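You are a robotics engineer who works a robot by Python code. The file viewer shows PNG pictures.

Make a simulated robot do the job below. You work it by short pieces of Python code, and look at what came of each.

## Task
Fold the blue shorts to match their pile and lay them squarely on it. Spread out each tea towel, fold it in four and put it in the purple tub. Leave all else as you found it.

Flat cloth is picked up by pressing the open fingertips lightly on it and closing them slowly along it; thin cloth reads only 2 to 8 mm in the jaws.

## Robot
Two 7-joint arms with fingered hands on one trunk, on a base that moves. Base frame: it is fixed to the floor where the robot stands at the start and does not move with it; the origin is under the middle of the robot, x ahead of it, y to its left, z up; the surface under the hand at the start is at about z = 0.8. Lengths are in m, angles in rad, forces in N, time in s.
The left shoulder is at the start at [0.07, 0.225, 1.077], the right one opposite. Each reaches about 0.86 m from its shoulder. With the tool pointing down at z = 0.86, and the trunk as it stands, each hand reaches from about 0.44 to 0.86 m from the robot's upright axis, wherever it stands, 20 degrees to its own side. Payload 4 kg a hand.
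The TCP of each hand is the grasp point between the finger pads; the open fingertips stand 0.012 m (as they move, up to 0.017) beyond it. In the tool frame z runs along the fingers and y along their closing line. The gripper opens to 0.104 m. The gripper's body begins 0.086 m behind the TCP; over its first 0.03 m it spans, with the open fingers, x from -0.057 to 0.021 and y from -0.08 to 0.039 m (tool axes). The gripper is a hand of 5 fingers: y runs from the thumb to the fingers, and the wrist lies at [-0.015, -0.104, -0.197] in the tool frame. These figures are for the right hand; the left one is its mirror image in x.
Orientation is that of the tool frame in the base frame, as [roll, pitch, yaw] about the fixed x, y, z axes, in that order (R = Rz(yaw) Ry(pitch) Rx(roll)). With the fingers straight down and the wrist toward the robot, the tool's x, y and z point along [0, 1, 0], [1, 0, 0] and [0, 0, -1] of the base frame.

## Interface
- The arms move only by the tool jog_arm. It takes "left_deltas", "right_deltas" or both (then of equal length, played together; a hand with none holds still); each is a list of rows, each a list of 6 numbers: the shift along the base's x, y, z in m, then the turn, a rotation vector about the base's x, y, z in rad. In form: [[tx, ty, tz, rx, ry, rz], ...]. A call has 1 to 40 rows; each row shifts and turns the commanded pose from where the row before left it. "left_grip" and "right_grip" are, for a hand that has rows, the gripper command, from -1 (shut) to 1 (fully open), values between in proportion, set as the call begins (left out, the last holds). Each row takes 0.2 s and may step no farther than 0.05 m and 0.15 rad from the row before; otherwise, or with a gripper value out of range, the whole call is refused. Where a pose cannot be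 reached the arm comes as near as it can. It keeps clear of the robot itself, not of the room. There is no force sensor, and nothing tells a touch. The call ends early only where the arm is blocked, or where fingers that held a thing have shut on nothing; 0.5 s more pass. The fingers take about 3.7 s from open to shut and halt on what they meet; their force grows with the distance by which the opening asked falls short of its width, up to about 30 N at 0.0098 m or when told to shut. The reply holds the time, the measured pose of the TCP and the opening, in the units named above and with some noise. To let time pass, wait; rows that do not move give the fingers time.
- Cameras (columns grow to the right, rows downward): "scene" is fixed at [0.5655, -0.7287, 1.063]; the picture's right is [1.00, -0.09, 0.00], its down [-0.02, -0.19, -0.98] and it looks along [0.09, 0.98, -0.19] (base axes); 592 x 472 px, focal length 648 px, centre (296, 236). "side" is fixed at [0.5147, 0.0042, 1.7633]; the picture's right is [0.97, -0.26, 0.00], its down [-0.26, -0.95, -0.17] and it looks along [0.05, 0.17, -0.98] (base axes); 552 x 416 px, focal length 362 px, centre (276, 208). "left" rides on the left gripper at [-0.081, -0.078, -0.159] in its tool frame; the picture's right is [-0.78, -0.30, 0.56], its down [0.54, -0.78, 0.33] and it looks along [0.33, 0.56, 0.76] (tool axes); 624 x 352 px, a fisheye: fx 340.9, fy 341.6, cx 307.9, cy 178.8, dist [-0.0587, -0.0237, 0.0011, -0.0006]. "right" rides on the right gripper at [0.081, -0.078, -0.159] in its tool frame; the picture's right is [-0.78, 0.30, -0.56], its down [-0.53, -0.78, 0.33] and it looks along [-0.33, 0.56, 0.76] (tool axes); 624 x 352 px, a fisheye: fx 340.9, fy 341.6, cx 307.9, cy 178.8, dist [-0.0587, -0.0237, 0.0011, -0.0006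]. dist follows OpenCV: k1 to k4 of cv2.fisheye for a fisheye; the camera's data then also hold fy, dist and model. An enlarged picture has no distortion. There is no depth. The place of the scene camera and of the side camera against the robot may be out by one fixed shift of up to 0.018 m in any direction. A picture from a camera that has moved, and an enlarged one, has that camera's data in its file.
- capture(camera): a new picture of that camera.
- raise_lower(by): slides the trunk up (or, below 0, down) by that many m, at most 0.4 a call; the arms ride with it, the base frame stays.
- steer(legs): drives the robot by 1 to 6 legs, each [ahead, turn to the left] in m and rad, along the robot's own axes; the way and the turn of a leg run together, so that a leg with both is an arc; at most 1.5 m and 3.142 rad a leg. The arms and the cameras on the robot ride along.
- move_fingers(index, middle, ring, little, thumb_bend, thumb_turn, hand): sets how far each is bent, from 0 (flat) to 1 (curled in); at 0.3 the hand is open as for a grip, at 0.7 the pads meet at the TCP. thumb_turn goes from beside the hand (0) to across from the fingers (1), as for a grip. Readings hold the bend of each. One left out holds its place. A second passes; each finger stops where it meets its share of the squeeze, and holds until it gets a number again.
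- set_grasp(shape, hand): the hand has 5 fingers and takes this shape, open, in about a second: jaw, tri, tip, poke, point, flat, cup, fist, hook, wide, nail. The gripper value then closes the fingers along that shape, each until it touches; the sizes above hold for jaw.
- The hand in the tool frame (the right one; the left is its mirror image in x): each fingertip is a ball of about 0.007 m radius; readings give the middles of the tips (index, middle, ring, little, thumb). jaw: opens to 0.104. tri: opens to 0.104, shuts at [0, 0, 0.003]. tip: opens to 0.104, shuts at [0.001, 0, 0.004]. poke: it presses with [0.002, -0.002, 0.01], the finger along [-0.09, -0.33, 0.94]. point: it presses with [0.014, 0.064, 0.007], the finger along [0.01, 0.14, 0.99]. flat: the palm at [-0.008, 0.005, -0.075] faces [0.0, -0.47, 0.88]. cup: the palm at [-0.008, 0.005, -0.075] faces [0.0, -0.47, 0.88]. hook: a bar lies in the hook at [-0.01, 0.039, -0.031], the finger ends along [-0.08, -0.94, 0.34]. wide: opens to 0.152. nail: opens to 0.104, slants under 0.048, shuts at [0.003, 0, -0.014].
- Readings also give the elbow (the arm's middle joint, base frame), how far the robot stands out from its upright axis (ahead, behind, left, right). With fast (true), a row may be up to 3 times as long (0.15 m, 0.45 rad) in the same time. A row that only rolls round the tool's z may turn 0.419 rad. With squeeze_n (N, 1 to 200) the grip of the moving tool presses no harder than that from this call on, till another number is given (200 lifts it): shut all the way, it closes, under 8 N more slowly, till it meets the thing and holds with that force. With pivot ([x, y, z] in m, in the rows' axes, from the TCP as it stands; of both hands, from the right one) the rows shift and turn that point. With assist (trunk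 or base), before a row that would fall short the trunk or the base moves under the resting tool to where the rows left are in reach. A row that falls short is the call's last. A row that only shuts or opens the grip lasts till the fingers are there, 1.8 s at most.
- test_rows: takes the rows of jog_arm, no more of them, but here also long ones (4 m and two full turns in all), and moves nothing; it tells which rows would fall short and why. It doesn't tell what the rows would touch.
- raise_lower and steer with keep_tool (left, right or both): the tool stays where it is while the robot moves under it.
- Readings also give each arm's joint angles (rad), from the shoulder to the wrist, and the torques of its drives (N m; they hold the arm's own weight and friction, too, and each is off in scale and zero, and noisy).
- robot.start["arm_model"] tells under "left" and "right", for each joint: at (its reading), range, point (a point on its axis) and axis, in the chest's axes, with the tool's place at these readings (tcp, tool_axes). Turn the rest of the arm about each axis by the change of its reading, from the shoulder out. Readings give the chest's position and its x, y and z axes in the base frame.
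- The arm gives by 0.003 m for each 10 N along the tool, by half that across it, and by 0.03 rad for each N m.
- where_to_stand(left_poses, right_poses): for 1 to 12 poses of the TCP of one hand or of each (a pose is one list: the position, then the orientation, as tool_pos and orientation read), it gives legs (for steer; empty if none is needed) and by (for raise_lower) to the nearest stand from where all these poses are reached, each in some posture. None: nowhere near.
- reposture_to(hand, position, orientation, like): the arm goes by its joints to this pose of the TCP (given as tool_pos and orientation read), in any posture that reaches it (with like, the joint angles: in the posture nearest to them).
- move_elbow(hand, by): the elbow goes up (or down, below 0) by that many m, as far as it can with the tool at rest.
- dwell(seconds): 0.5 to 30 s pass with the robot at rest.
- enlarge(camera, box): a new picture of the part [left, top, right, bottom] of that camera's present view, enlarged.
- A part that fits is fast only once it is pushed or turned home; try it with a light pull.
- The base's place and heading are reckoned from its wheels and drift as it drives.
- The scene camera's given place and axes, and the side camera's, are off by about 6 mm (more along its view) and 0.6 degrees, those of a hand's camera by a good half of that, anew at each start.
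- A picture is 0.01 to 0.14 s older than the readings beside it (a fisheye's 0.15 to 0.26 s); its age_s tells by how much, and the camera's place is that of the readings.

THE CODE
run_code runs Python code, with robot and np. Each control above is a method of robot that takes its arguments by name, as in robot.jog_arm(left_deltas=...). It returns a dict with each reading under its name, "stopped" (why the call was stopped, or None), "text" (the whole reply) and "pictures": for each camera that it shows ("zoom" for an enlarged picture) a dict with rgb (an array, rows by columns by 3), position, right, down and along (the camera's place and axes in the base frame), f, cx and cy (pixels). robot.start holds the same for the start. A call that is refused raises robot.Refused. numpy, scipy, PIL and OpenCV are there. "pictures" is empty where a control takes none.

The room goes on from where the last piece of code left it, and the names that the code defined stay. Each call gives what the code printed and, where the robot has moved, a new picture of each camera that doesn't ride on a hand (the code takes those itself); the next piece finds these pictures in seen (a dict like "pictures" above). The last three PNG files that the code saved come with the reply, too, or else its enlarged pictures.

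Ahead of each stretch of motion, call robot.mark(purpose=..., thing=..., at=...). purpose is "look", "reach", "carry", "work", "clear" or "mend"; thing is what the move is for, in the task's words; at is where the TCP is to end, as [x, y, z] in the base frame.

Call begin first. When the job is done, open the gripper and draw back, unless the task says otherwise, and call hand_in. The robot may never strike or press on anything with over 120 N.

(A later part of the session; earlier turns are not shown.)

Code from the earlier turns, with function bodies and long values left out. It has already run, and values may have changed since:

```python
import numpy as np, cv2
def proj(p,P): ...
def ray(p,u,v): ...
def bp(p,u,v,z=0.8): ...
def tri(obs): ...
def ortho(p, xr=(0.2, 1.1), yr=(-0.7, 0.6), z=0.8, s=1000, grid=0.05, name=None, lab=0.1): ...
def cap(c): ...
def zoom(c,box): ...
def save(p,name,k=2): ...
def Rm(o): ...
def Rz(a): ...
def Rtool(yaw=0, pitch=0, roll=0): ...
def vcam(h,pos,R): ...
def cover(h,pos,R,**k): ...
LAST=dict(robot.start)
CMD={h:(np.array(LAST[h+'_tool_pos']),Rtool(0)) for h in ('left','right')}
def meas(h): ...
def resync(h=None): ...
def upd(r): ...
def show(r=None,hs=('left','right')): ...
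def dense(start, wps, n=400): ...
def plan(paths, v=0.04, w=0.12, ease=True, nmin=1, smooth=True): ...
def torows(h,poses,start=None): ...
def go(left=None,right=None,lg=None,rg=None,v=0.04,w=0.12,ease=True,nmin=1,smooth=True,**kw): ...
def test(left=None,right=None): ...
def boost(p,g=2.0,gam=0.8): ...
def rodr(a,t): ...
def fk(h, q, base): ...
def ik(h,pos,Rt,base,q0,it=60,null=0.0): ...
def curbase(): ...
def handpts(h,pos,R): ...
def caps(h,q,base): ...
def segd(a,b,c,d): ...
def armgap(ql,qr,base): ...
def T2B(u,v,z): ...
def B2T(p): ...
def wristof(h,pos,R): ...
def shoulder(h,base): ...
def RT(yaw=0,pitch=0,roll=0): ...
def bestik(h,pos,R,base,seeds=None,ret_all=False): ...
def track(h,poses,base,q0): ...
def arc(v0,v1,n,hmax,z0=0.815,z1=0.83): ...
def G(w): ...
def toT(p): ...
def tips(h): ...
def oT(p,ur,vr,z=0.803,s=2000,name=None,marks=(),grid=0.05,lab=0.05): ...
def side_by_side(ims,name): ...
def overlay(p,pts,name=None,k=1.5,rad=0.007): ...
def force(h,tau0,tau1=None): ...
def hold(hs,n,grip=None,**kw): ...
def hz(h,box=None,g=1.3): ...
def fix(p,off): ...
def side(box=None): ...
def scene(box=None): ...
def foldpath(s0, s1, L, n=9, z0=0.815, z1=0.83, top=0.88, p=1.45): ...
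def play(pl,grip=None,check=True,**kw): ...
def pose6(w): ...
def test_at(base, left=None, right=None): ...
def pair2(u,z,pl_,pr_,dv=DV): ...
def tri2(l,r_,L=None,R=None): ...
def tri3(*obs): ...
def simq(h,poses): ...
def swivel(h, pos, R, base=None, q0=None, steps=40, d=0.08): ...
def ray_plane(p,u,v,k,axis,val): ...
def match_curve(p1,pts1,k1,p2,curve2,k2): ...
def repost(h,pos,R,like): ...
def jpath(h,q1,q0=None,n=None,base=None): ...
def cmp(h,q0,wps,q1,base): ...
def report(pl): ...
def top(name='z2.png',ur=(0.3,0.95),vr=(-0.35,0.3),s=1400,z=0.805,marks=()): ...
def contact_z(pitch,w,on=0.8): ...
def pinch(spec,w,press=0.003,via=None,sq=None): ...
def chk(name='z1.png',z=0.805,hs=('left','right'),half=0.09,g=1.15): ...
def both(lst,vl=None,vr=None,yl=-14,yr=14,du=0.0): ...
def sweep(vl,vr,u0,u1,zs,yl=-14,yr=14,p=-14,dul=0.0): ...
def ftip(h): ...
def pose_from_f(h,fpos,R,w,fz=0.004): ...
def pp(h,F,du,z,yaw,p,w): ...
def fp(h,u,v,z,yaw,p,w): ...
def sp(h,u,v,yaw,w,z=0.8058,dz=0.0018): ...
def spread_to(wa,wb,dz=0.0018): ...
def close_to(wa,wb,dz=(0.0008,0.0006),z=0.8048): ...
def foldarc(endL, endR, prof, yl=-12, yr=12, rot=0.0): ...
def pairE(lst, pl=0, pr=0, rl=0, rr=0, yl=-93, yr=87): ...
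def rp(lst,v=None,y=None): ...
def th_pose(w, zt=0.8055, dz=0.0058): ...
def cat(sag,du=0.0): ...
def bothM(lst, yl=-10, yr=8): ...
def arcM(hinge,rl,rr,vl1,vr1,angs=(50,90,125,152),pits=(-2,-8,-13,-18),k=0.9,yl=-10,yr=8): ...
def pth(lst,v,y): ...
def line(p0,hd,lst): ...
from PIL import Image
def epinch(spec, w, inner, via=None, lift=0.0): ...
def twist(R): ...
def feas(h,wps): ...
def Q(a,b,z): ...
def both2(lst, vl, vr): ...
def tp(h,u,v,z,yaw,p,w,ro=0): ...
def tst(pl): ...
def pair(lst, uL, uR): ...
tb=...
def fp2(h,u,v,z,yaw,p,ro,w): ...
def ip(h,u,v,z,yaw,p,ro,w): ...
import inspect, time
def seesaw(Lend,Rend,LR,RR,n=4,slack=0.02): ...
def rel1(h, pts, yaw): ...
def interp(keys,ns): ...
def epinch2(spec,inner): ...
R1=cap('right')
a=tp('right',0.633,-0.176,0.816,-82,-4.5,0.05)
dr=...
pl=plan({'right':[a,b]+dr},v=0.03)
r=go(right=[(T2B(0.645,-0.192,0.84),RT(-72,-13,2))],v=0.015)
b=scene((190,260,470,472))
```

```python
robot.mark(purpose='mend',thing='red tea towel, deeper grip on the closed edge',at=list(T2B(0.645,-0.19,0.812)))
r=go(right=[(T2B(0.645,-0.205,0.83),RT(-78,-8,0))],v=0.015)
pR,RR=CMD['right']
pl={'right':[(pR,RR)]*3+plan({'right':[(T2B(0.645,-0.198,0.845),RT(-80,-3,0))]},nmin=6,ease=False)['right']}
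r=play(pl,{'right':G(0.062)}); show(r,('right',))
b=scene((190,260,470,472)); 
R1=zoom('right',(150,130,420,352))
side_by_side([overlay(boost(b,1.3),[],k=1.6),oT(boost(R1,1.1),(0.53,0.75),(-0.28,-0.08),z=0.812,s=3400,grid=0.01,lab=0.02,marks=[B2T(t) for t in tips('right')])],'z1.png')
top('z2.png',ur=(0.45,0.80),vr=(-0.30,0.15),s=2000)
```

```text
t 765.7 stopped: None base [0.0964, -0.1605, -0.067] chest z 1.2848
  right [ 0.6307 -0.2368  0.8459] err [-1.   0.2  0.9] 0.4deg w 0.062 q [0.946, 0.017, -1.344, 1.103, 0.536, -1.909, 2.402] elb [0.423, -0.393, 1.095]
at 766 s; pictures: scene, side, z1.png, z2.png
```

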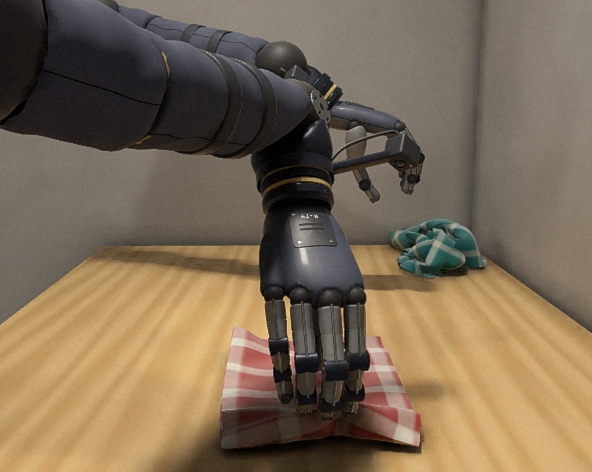

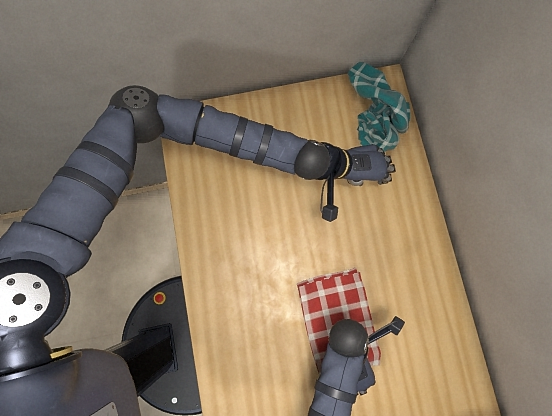

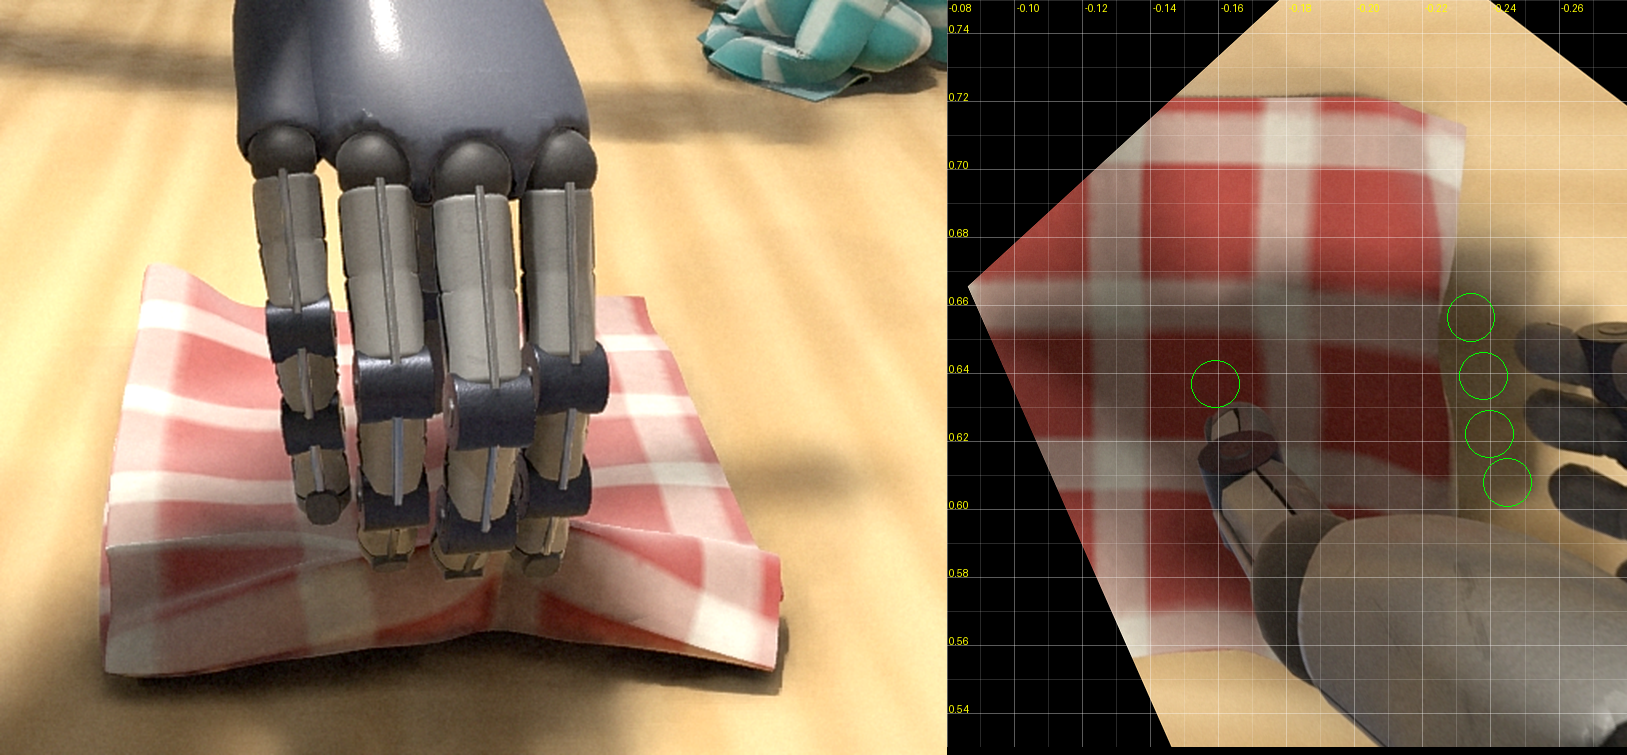

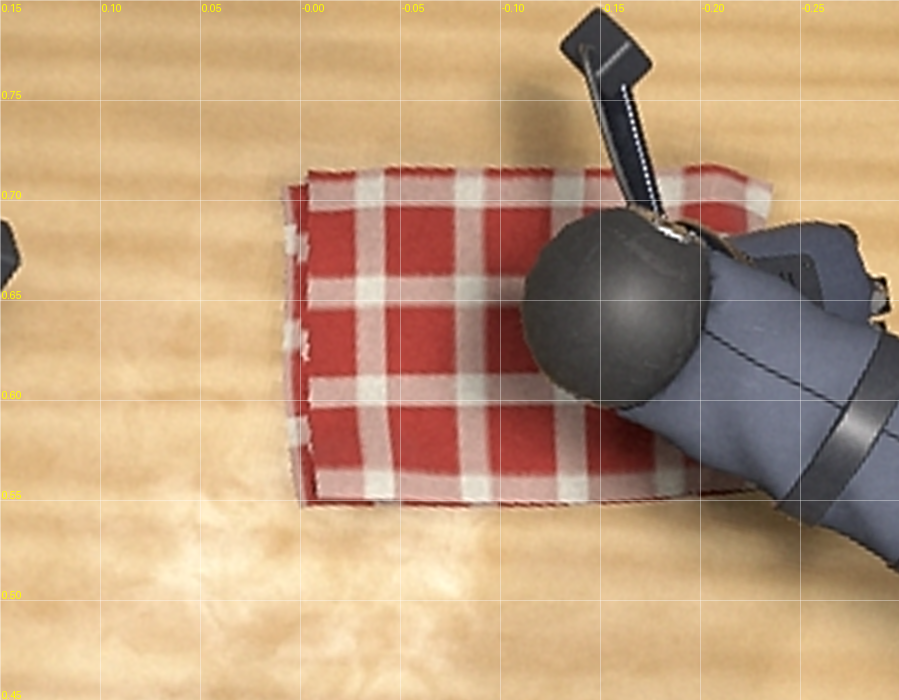

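```python
a=tp('right',0.633,-0.176,0.816,-83,-1.5,0.062); b=tp('right',0.633,-0.176,0.816,-83,-1.5,0.004); a[0][2]=b[0][2]=0.810
print(tst(plan({'right':[a,b]},v=0.03))[:60])
epinch({'right':(0.633,-0.176,0.810,-83,-1.5)},0.062,{'right':'t'})
h0=hz('right')
robot.mark(purpose='carry',thing='red tea towel to the purple tub',at=list(T2B(0.78,-0.66,0.845)))
r=go(right=[(T2B(0.64,-0.192,0.838),RT(-76,-12,2))],v=0.015); show(r,('right',))
print(np.array(LAST['right_fingertips'])[:,1])
b=scene((190,260,470,472)); side_by_side([overlay(boost(b,1.3),[],k=1.3),h0,hz('right')],'z1.png')
```

```text
every row is in reach
right fingertips at the last pose, as 
right give 3.2 4.7 thumb y -0.0132 index y 0.006 middle y 0.0036 w 0.0
t 771.4 stopped: None base [0.0964, -0.1605, -0.067] chest z 1.2851
  right [ 0.6255 -0.2302  0.8395] err [-1.6  0.5  1.5] 0.6deg w 0.0 q [0.977, 0.134, -1.421, 1.255, 0.689, -1.756, 2.449] elb [0.425, -0.432, 1.103]
[ 0.0045  0.0033  0.0007  0.0021 -0.0105]
at 772 s; pictures: scene, side
```

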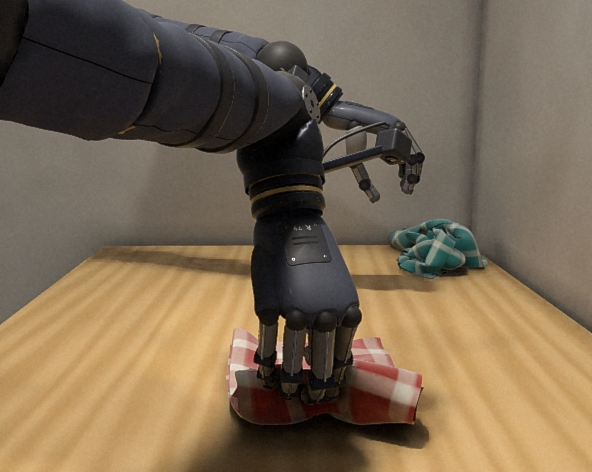

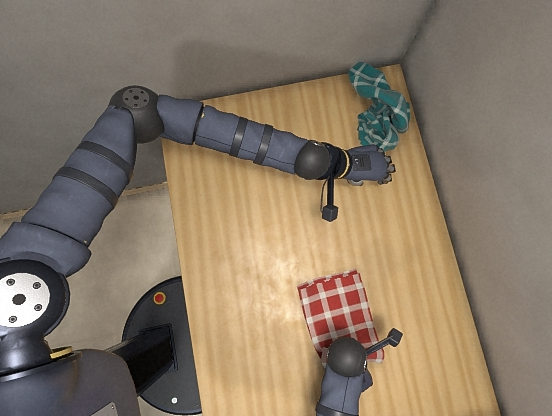

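```python
b=scene((190,260,470,472)); side_by_side([overlay(boost(b,1.3),[],k=1.3),h0,hz('right')],'z2.png')
```

```text
at 774 s; pictures: none, as the robot has not moved
```

```python
import os
print(os.getcwd(), [(f,os.path.getsize(f),round(time.time()-os.path.getmtime(f),1)) for f in os.listdir('.') if f.startswith('z')])
im=Image.open('z2.png'); print(im.size)
im.resize((im.width*3//4,im.height*3//4)).save('z3.png')
```

```text
/workdir/runs/start0 [('z0.png', 929820, 4593.3), ('z3.png', 443149, 172.0), ('z1.png', 1663495, 30.3), ('z2.png', 1668838, 11.1)]
(2017, 624)
at 774 s; pictures: z3.png
```

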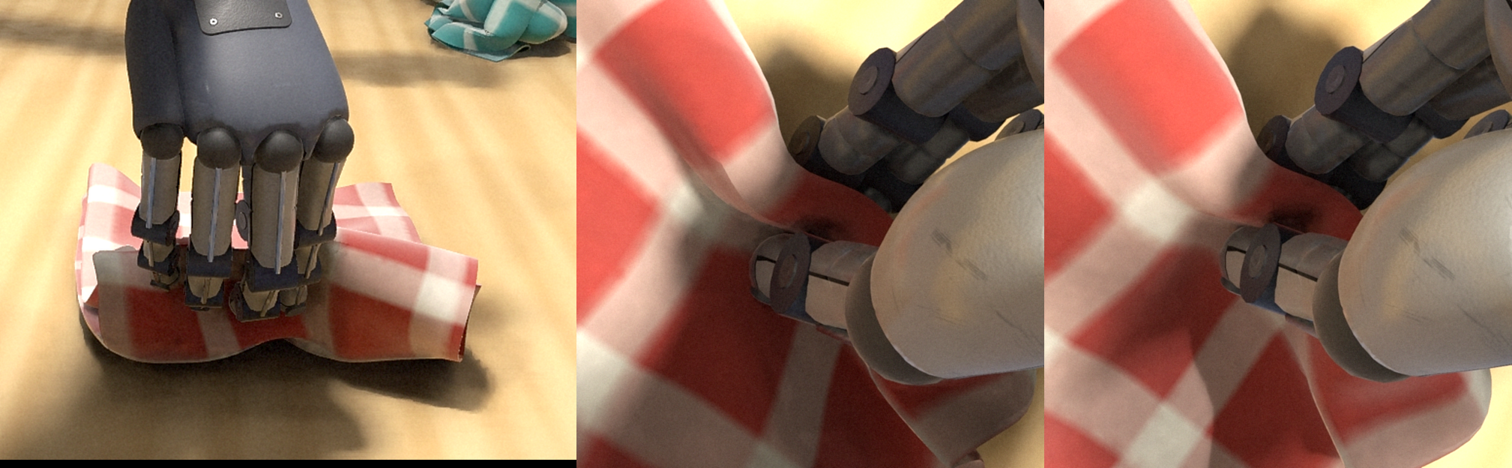

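```python
dr=[(T2B(0.675,-0.203,0.84),RT(-60,-15,4)),(T2B(0.735,-0.228,0.842),RT(-50,-16,8)),(T2B(0.79,-0.268,0.852),RT(-55,-16,12)),(T2B(0.81,-0.32,0.878),RT(-68,-16,16)),(T2B(0.803,-0.368,0.915),RT(-77,-15,19))]
pl=plan({'right':dr},v=0.025); report(pl)
r=play(pl); show(r,('right',)); print(np.array(LAST['right_fingertips'])[:,1])
top('z1.png',ur=(0.55,0.97),vr=(-0.42,0.0),s=1800)
side_by_side([overlay(boost(cap('right'),1.1),[],k=2),hz('right')],'z2.png')
```

```text
right 14 rows; ikerr 0.0001 elbow end [ 0.46 -0.5   1.16] minz 1.11 max v -0.41 wrist minz 1.05 q end [ 1.13  0.43 -1.3   1.1   0.7  -1.39  2.2 ] margin [1.83 0.55 1.12 0.83 2.11 0.3  0.62] max step 0.12
t 777.1 stopped: None base [0.0964, -0.1605, -0.067] chest z 1.2841
  right [ 0.7774 -0.4165  0.9166] err [-1.6 -0.2  1.6] 0.1deg w 0.0 q [1.141, 0.44, -1.316, 1.119, 0.71, -1.393, 2.215] elb [0.425, -0.53, 1.161]
[ 0.0045  0.0033  0.0007  0.0021 -0.0105]
at 777 s; pictures: scene, side, z1.png, z2.png
```

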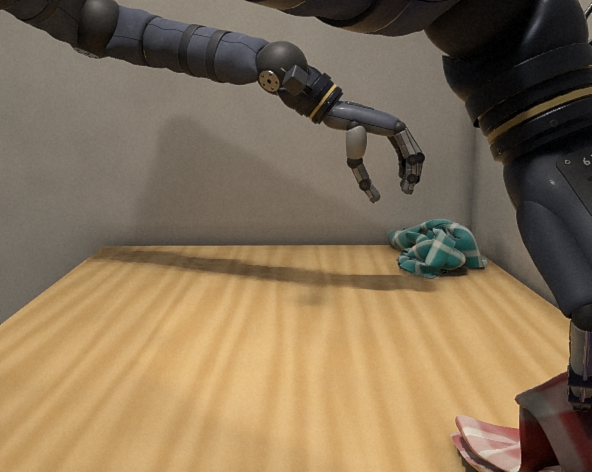

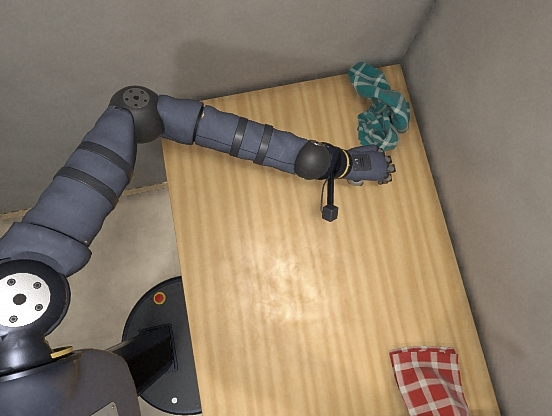

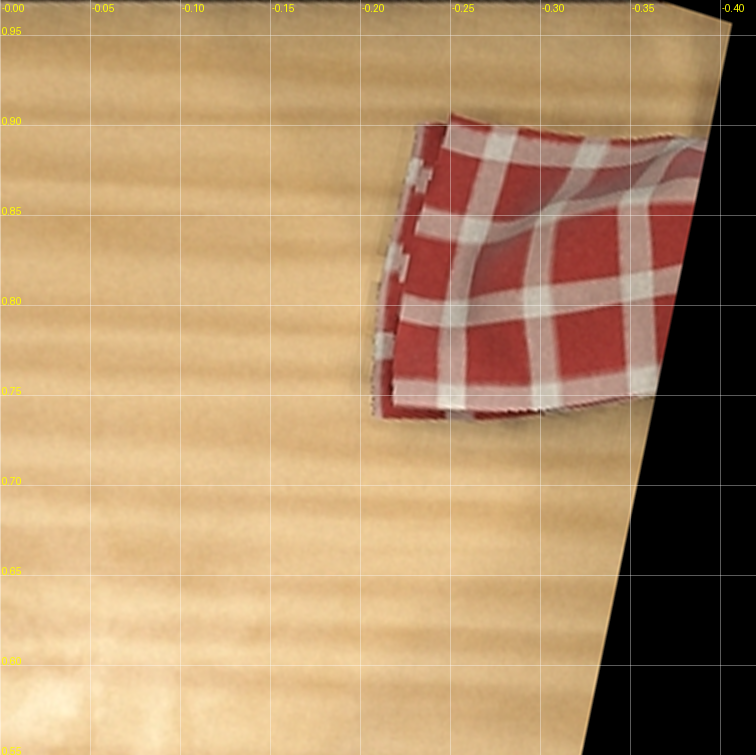

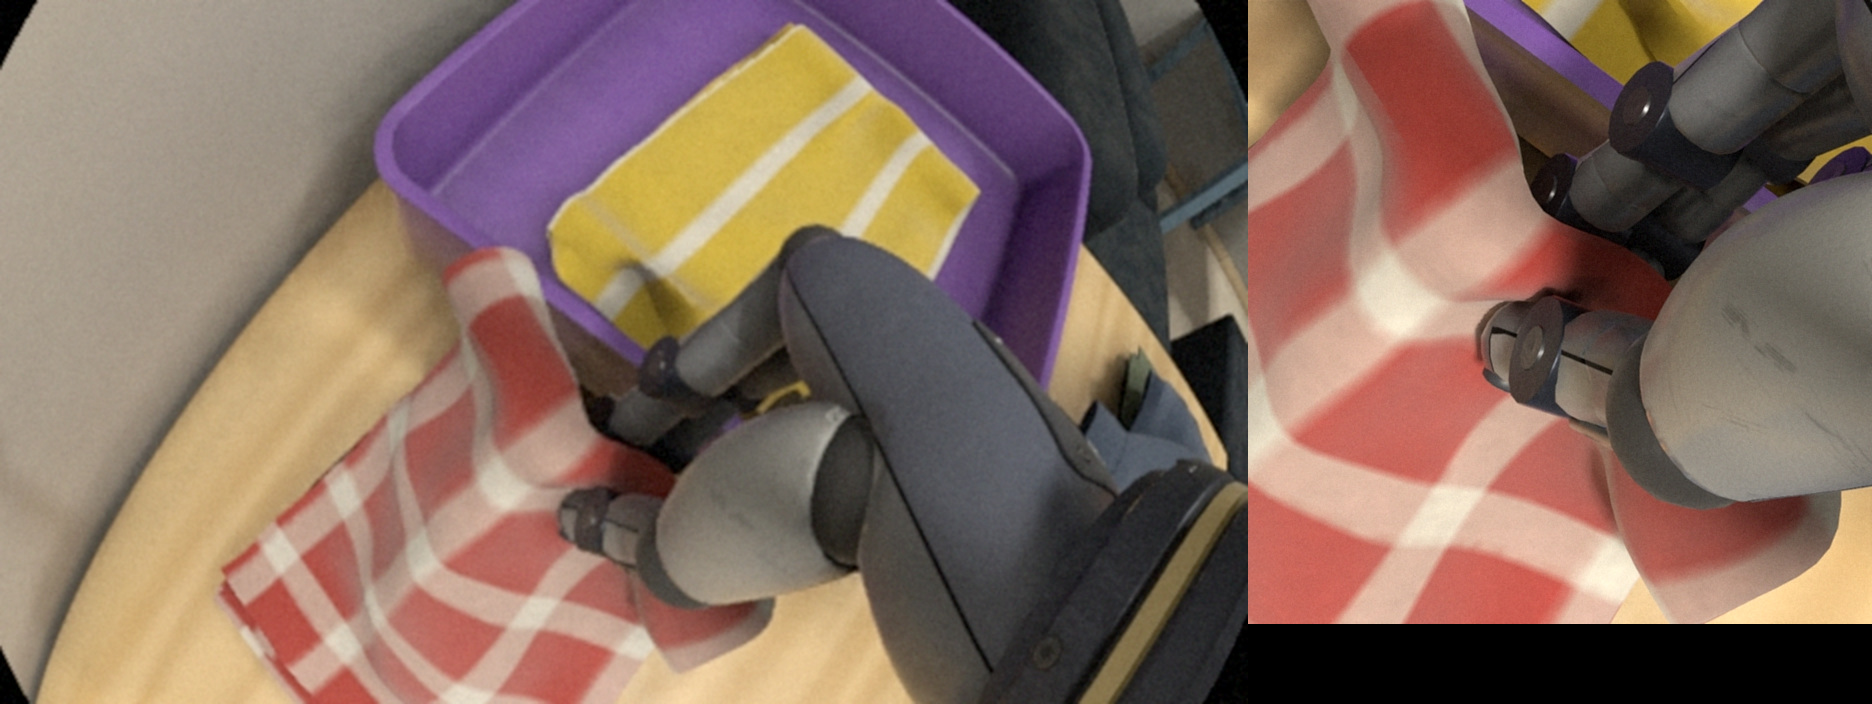

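```python
tb=[(T2B(0.802,-0.42,0.948),RT(-84,-14,16)),(T2B(0.797,-0.50,0.958),RT(-88,-12,15)),(T2B(0.792,-0.575,0.948),RT(-90,-10,15)),(T2B(0.789,-0.625,0.90),RT(-90,-7,16)),(T2B(0.787,-0.655,0.848),RT(-90,-4,18))]
pl=plan({'right':tb},v=0.025); report(pl); print(tst(pl))
```

```text
right 15 rows; ikerr 0.0003 elbow end [ 0.42 -0.55  1.15] minz 1.15 max v -0.51 wrist minz 1.04 q end [ 1.06  0.61 -1.33  0.66  0.67 -1.05  2.03] margin [1.76 0.85 1.24 0.63 2.09 0.51 0.8 ] max step 0.08
every row is in reach
right fingertips at the last pose, as now bent (base frame): [[0.751, -0.707, 0.846], [0.735, -0.705, 0.841], [0.717, -0.7, 0.84], [0.699, -0.701, 0.847], [0.746, -0.691, 0.846]]
at 777 s; pictures: scene, side
```

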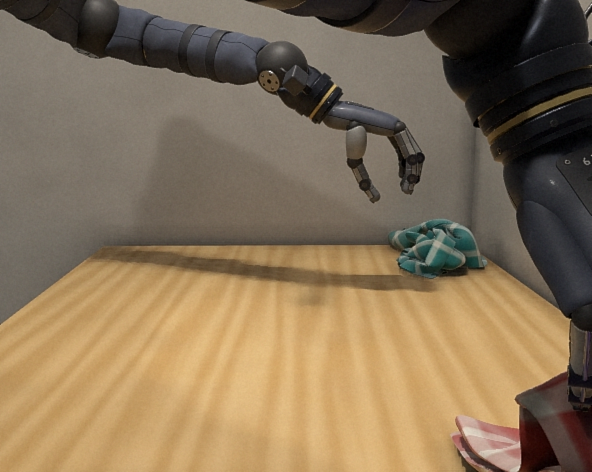

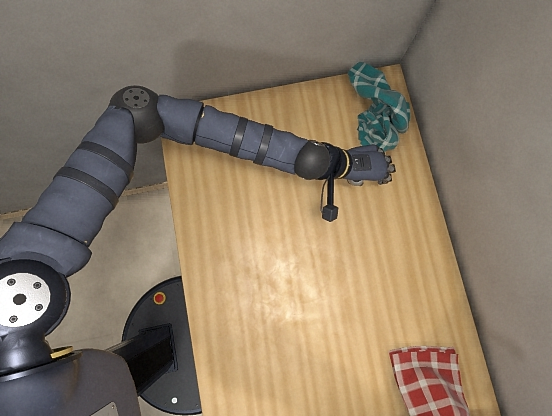

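```python
pl=plan({'right':tb[:3]},v=0.025)
r=play(pl); show(r,('right',)); print(np.array(LAST['right_fingertips'])[:,1])
R1=cap('right'); overlay(boost(R1,1.2),[],'z1.png',k=2.5)
```

```text
t 779.7 stopped: None base [0.0964, -0.1605, -0.067] chest z 1.2843
  right [ 0.7527 -0.6223  0.9489] err [-2.7 -0.   0.9] 0.2deg w 0.0 q [1.19, 0.693, -1.272, 1.019, 0.771, -1.412, 2.049] elb [0.388, -0.601, 1.191]
[ 0.0045  0.0033  0.0007  0.0021 -0.0105]
at 780 s; pictures: scene, side, z1.png
```

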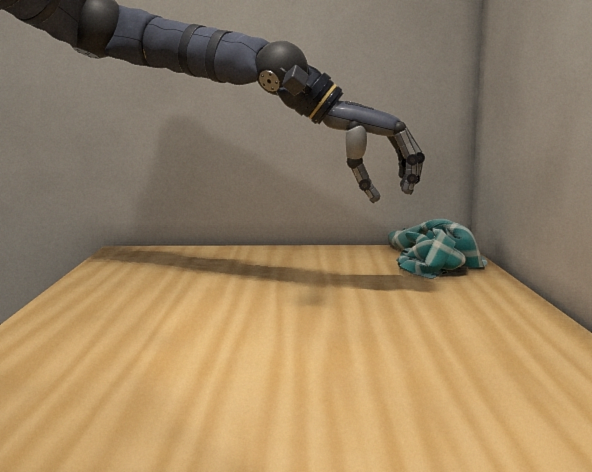

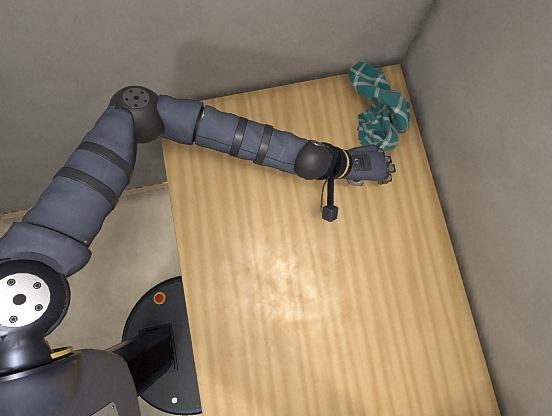

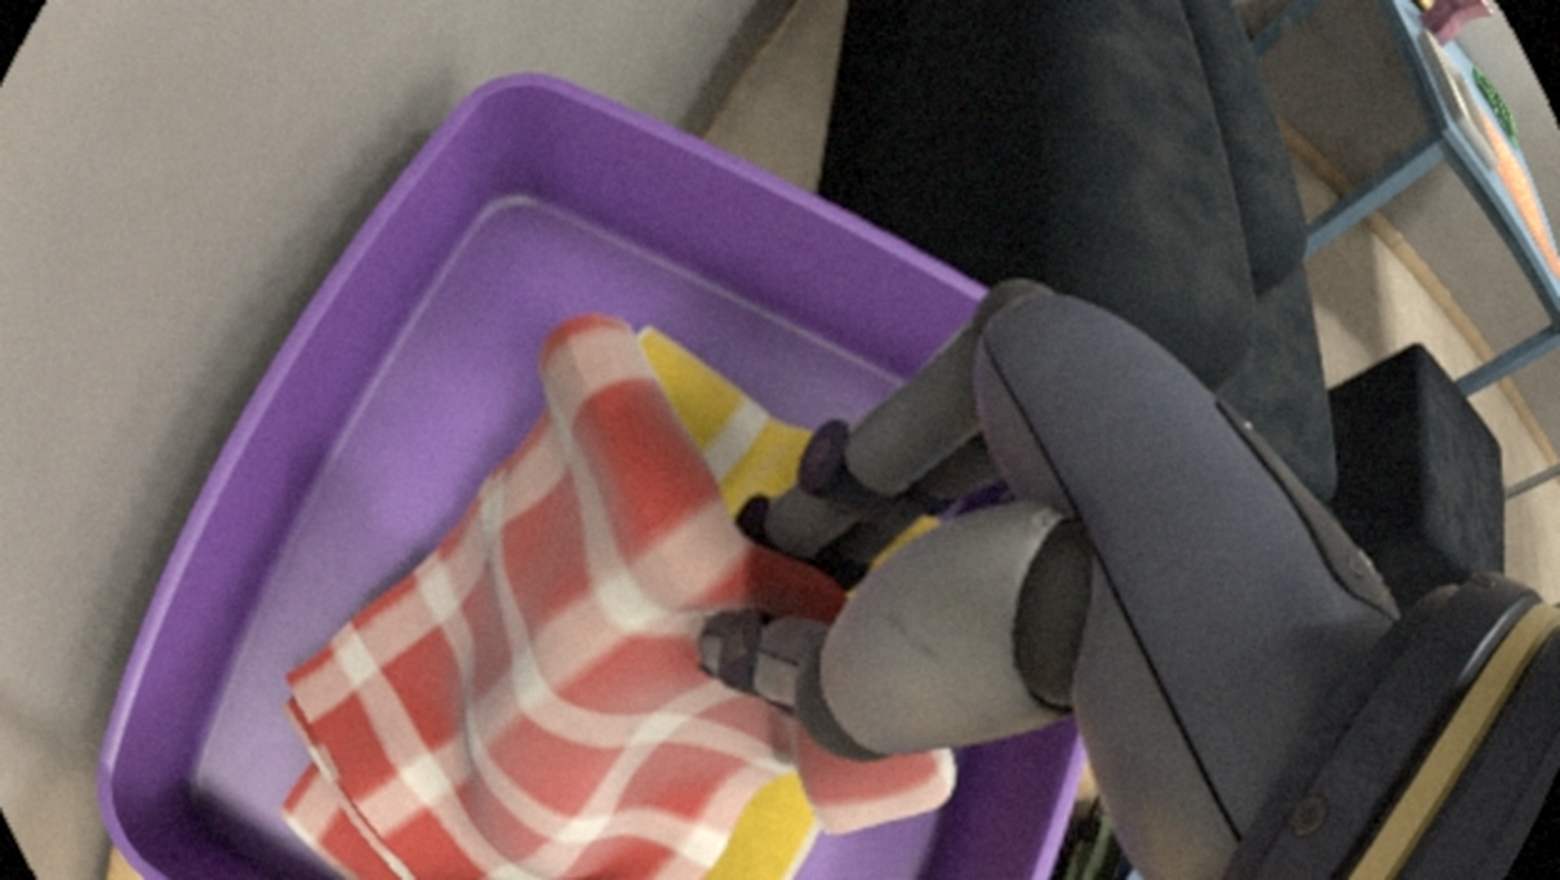

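```python
R2=zoom('right',(80,200,300,352))
side_by_side([oT(boost(R1,1.2),(0.62,0.98),(-0.76,-0.38),z=0.822,s=2200,grid=0.02,lab=0.04),overlay(boost(R2,1.3),[],k=1.5)],'z1.png')
```

```text
at 781 s; pictures: z1.png
```

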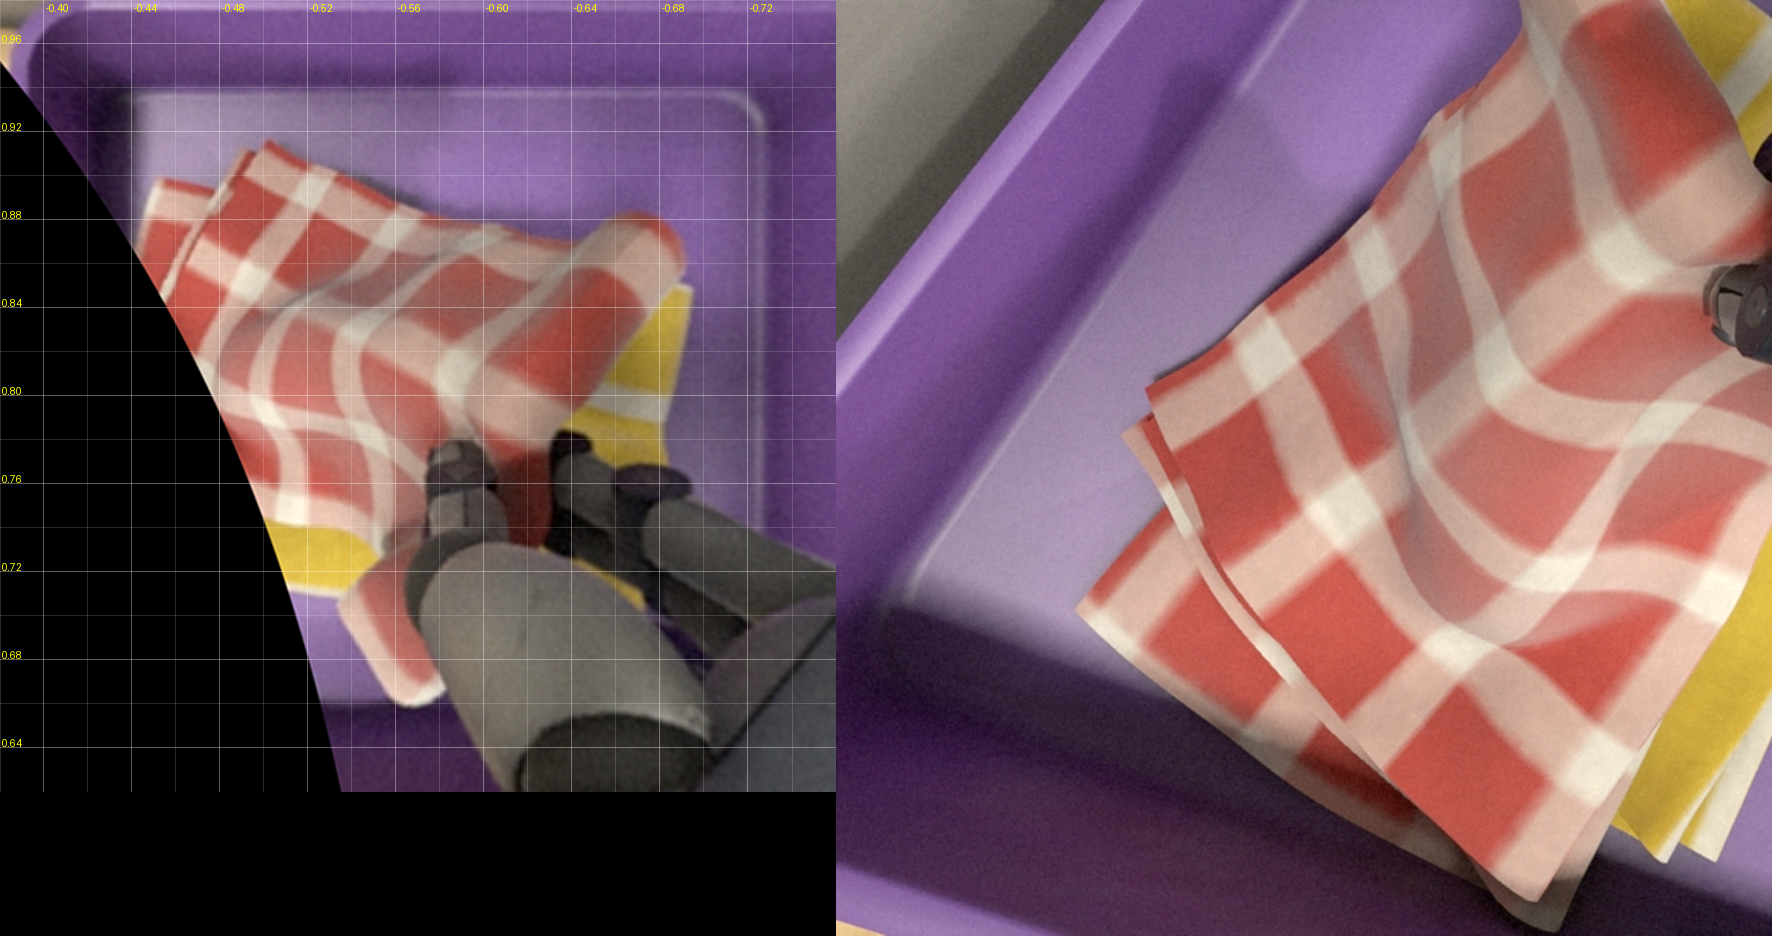

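```python
pl=plan({'right':[(T2B(0.79,-0.625,0.905),RT(-92,-7,15)),(T2B(0.787,-0.660,0.848),RT(-94,-5,15))]},v=0.022); report(pl)
r=play(pl); show(r,('right',))
R1=cap('right'); R2=zoom('right',(120,150,400,352))
side_by_side([oT(boost(R1,1.2),(0.62,0.98),(-0.76,-0.42),z=0.825,s=2200,grid=0.02,lab=0.04),overlay(boost(R2,1.3),[],k=1.5)],'z1.png')
```

```text
right 8 rows; ikerr 0.0003 elbow end [ 0.44 -0.53  1.15] minz 1.15 max v -0.53 wrist minz 1.04 q end [ 1.1   0.52 -1.31  0.48  0.71 -1.07  1.95] margin [1.78 0.93 1.26 0.44 2.1  0.62 0.96] max step 0.11
t 782.7 stopped: None base [0.0964, -0.1605, -0.067] chest z 1.2843
  right [ 0.743  -0.7068  0.849 ] err [-2.2  0.   1. ] 0.4deg w 0.0 q [1.082, 0.545, -1.269, 0.52, 0.688, -1.091, 1.953] elb [0.402, -0.561, 1.152]
at 783 s; pictures: scene, side, z1.png
```

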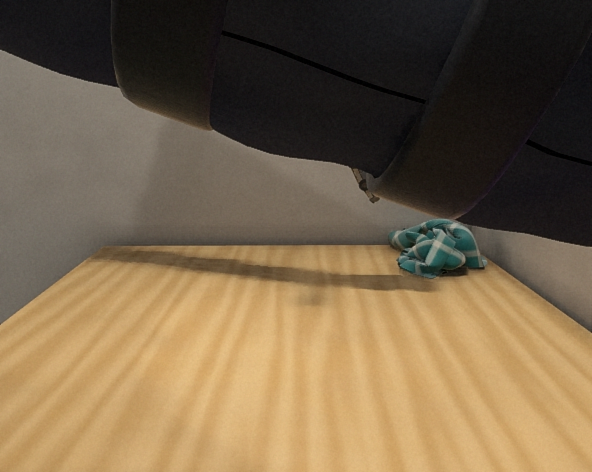

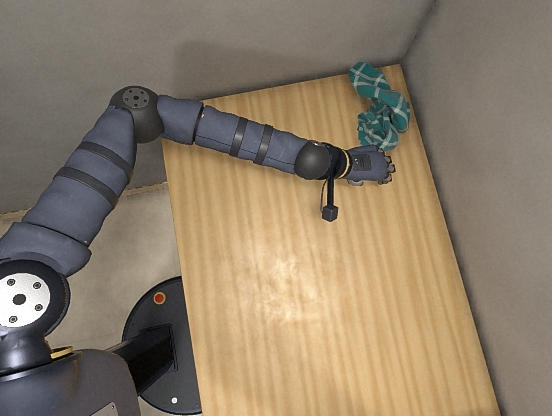

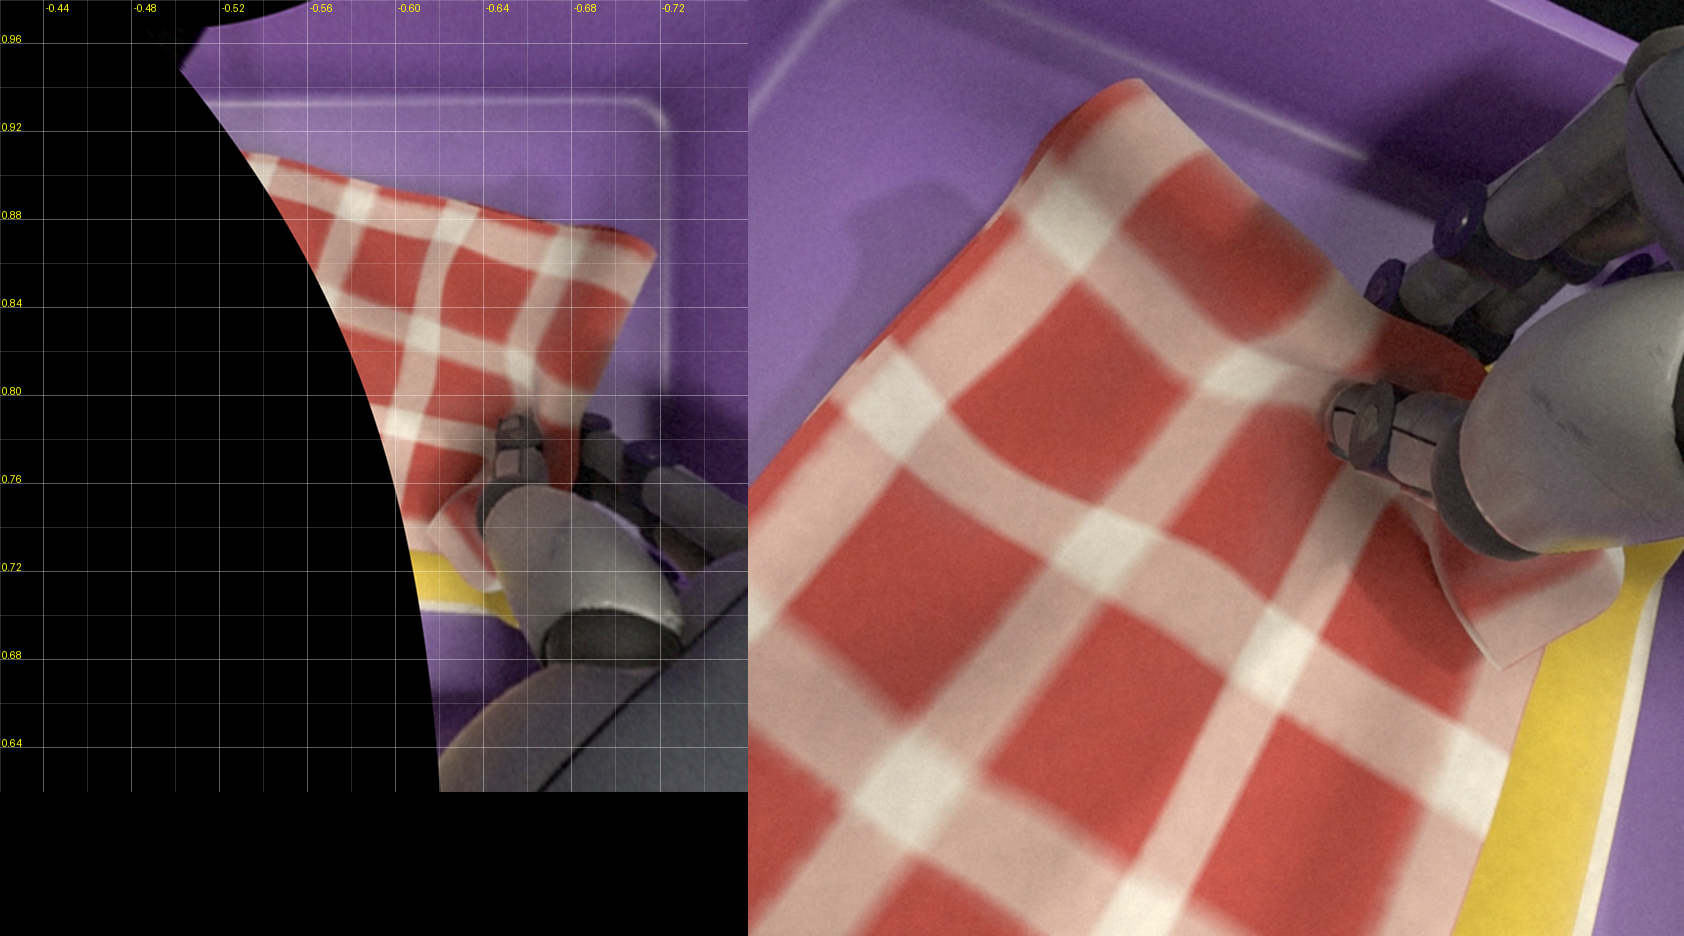

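```python
robot.mark(purpose='clear',thing='red tea towel',at=list(T2B(0.787,-0.675,0.85)))
t=B2T(tips('right')[4]); print(t)
pl=plan({'right':[tp('right',0.787,-0.652,0.846,-94,2,0.034,15)]},nmin=7,ease=False); report(pl)
r=play(pl,{'right':G(0.034)}); show(r,('right',))
R1=cap('right'); R2=zoom('right',(140,130,420,352))
side_by_side([oT(boost(R1,1.2),(0.62,0.98),(-0.76,-0.42),z=0.825,s=2200,grid=0.02,lab=0.04,marks=[B2T(t) for t in tips('right')]),overlay(boost(R2,1.3),[],k=1.5)],'z1.png')
```

```text
[ 0.78733886 -0.64950837  0.84666457]
right 7 rows; ikerr 0.0001 elbow end [ 0.44 -0.52  1.15] minz 1.15 max v -0.52 wrist minz 1.03 q end [ 1.09  0.5  -1.33  0.46  0.59 -1.09  2.  ] margin [1.88 0.9  1.23 0.42 2.19 0.92 1.  ] max step 0.01
t 784.6 stopped: None base [0.0964, -0.1605, -0.067] chest z 1.2843
  right [ 0.7396 -0.7222  0.8503] err [-2.2  0.2  0.6] 0.4deg w 0.0344 q [1.08, 0.527, -1.323, 0.503, 0.588, -1.103, 2.019] elb [0.404, -0.555, 1.15]
at 785 s; pictures: scene, side, z1.png
```

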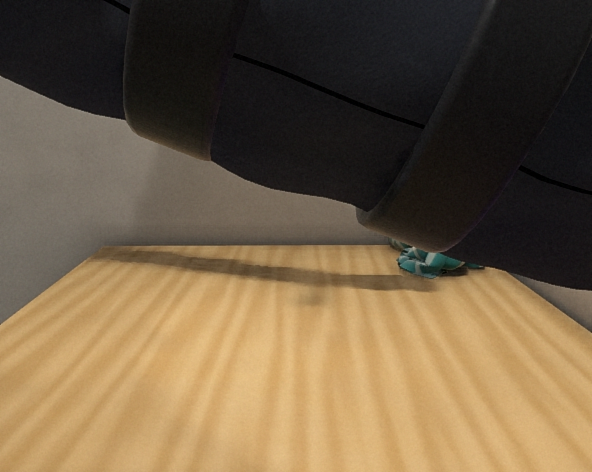

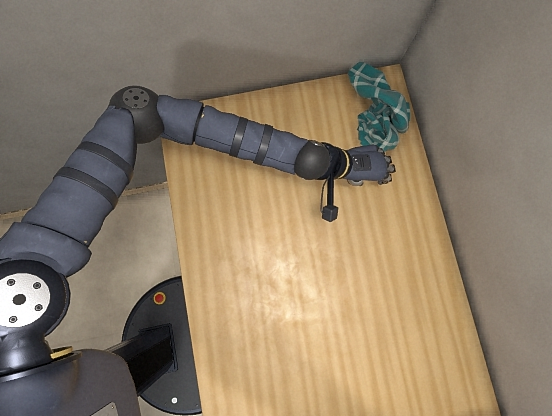

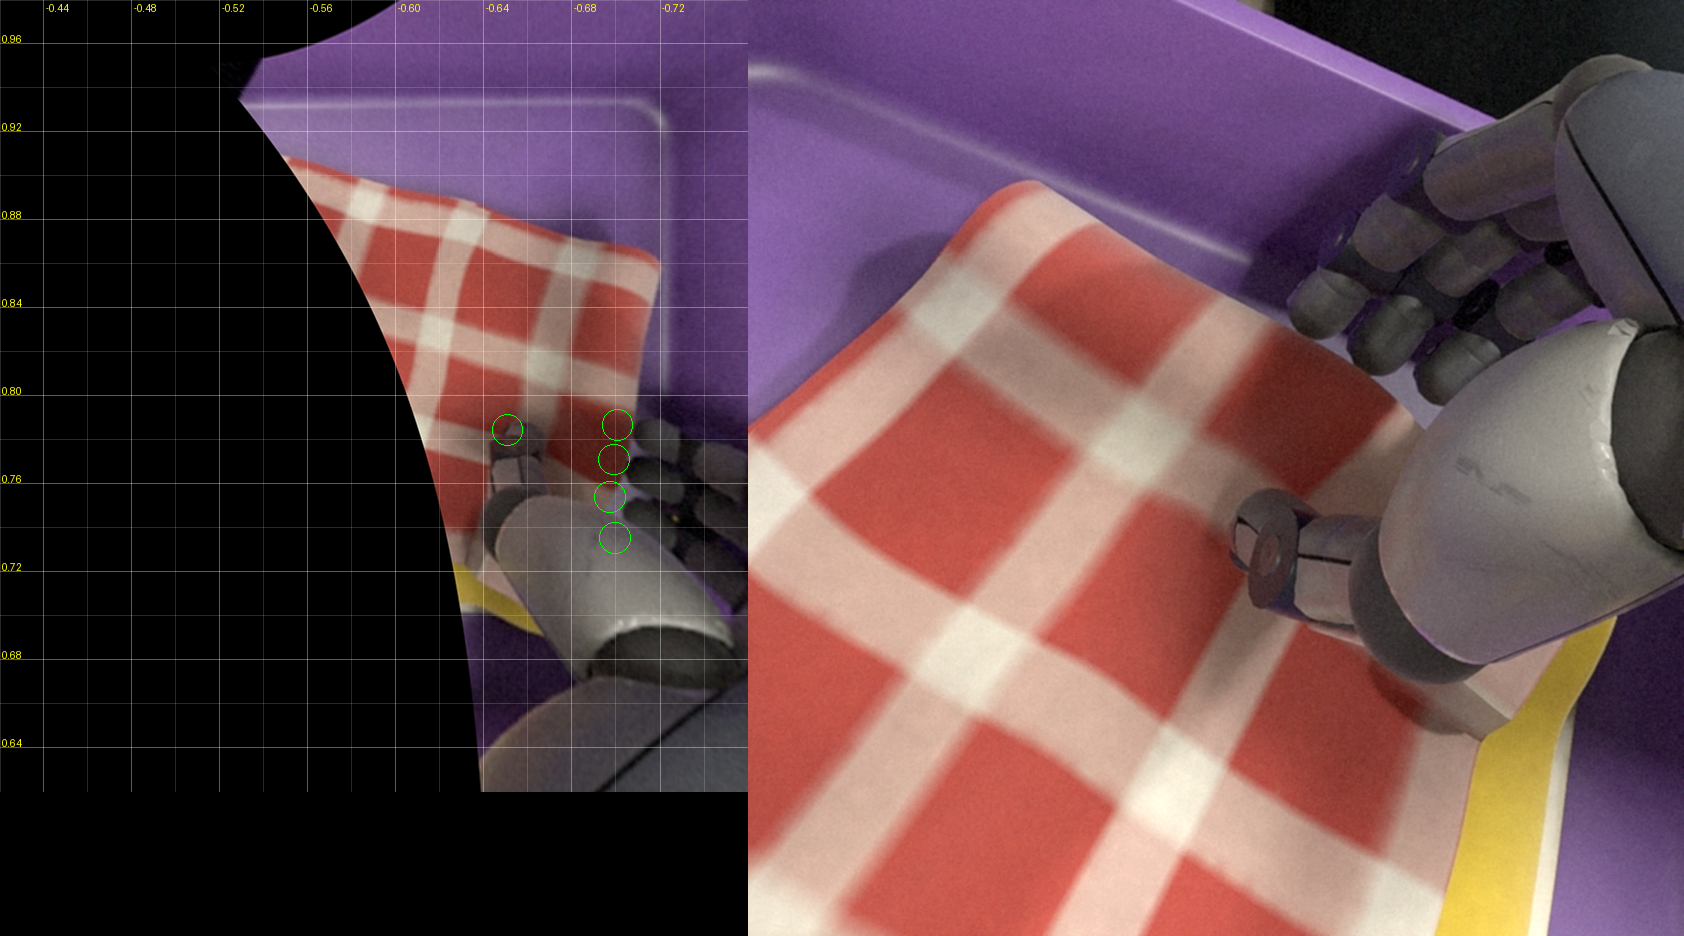

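```python
robot.mark(purpose='work',thing='red tea towel, corner smoothed',at=list(T2B(0.728,-0.688,0.838)))
W=[(T2B(0.785,-0.645,0.868),RT(-94,0,13)),(T2B(0.765,-0.598,0.862),RT(-96,0,9)),(T2B(0.752,-0.598,0.840),RT(-98,0,7)),(T2B(0.742,-0.645,0.838),RT(-98,2,7)),(T2B(0.731,-0.688,0.838),RT(-98,4,7)),(T2B(0.73,-0.688,0.875),RT(-96,2,9))]
pl=plan({'right':W},v=0.02); report(pl); print(tst(pl)[:30])
r=play(pl,{'right':G(0.012)})
robot.mark(purpose='clear',thing='red tea towel',at=list(T2B(0.75,-0.46,0.985)))
r=go(right=[(T2B(0.735,-0.63,0.94),RT(-90,-4,14)),(T2B(0.75,-0.47,0.985),RT(-78,-10,22))],v=0.04); show(r,('right',))
R1=cap('right'); R2=zoom('right',(120,30,440,330))
side_by_side([oT(boost(R1,1.2),(0.62,0.98),(-0.76,-0.38),z=0.822,s=2200,grid=0.02,lab=0.04),overlay(boost(R2,1.3),[],k=1.5)],'z1.png')
```

```text
right 14 rows; ikerr 0.0003 elbow end [ 0.4  -0.59  1.16] minz 1.14 max v -0.53 wrist minz 1.03 q end [ 1.06  0.74 -1.32  0.87  0.63 -1.35  2.04] margin [1.86 0.91 1.23 0.47 2.23 0.61 0.89] max step 0.11
every row is in reach
right fi
t 789.8 stopped: None base [0.0964, -0.1605, -0.067] chest z 1.2848
  right [ 0.718  -0.514   0.9854] err [-1.9  0.9  0.4] 0.2deg w 0.0106 q [1.155, 0.801, -1.283, 1.552, 0.705, -1.511, 2.255] elb [0.362, -0.627, 1.192]
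at 790 s; pictures: scene, side, z1.png
```

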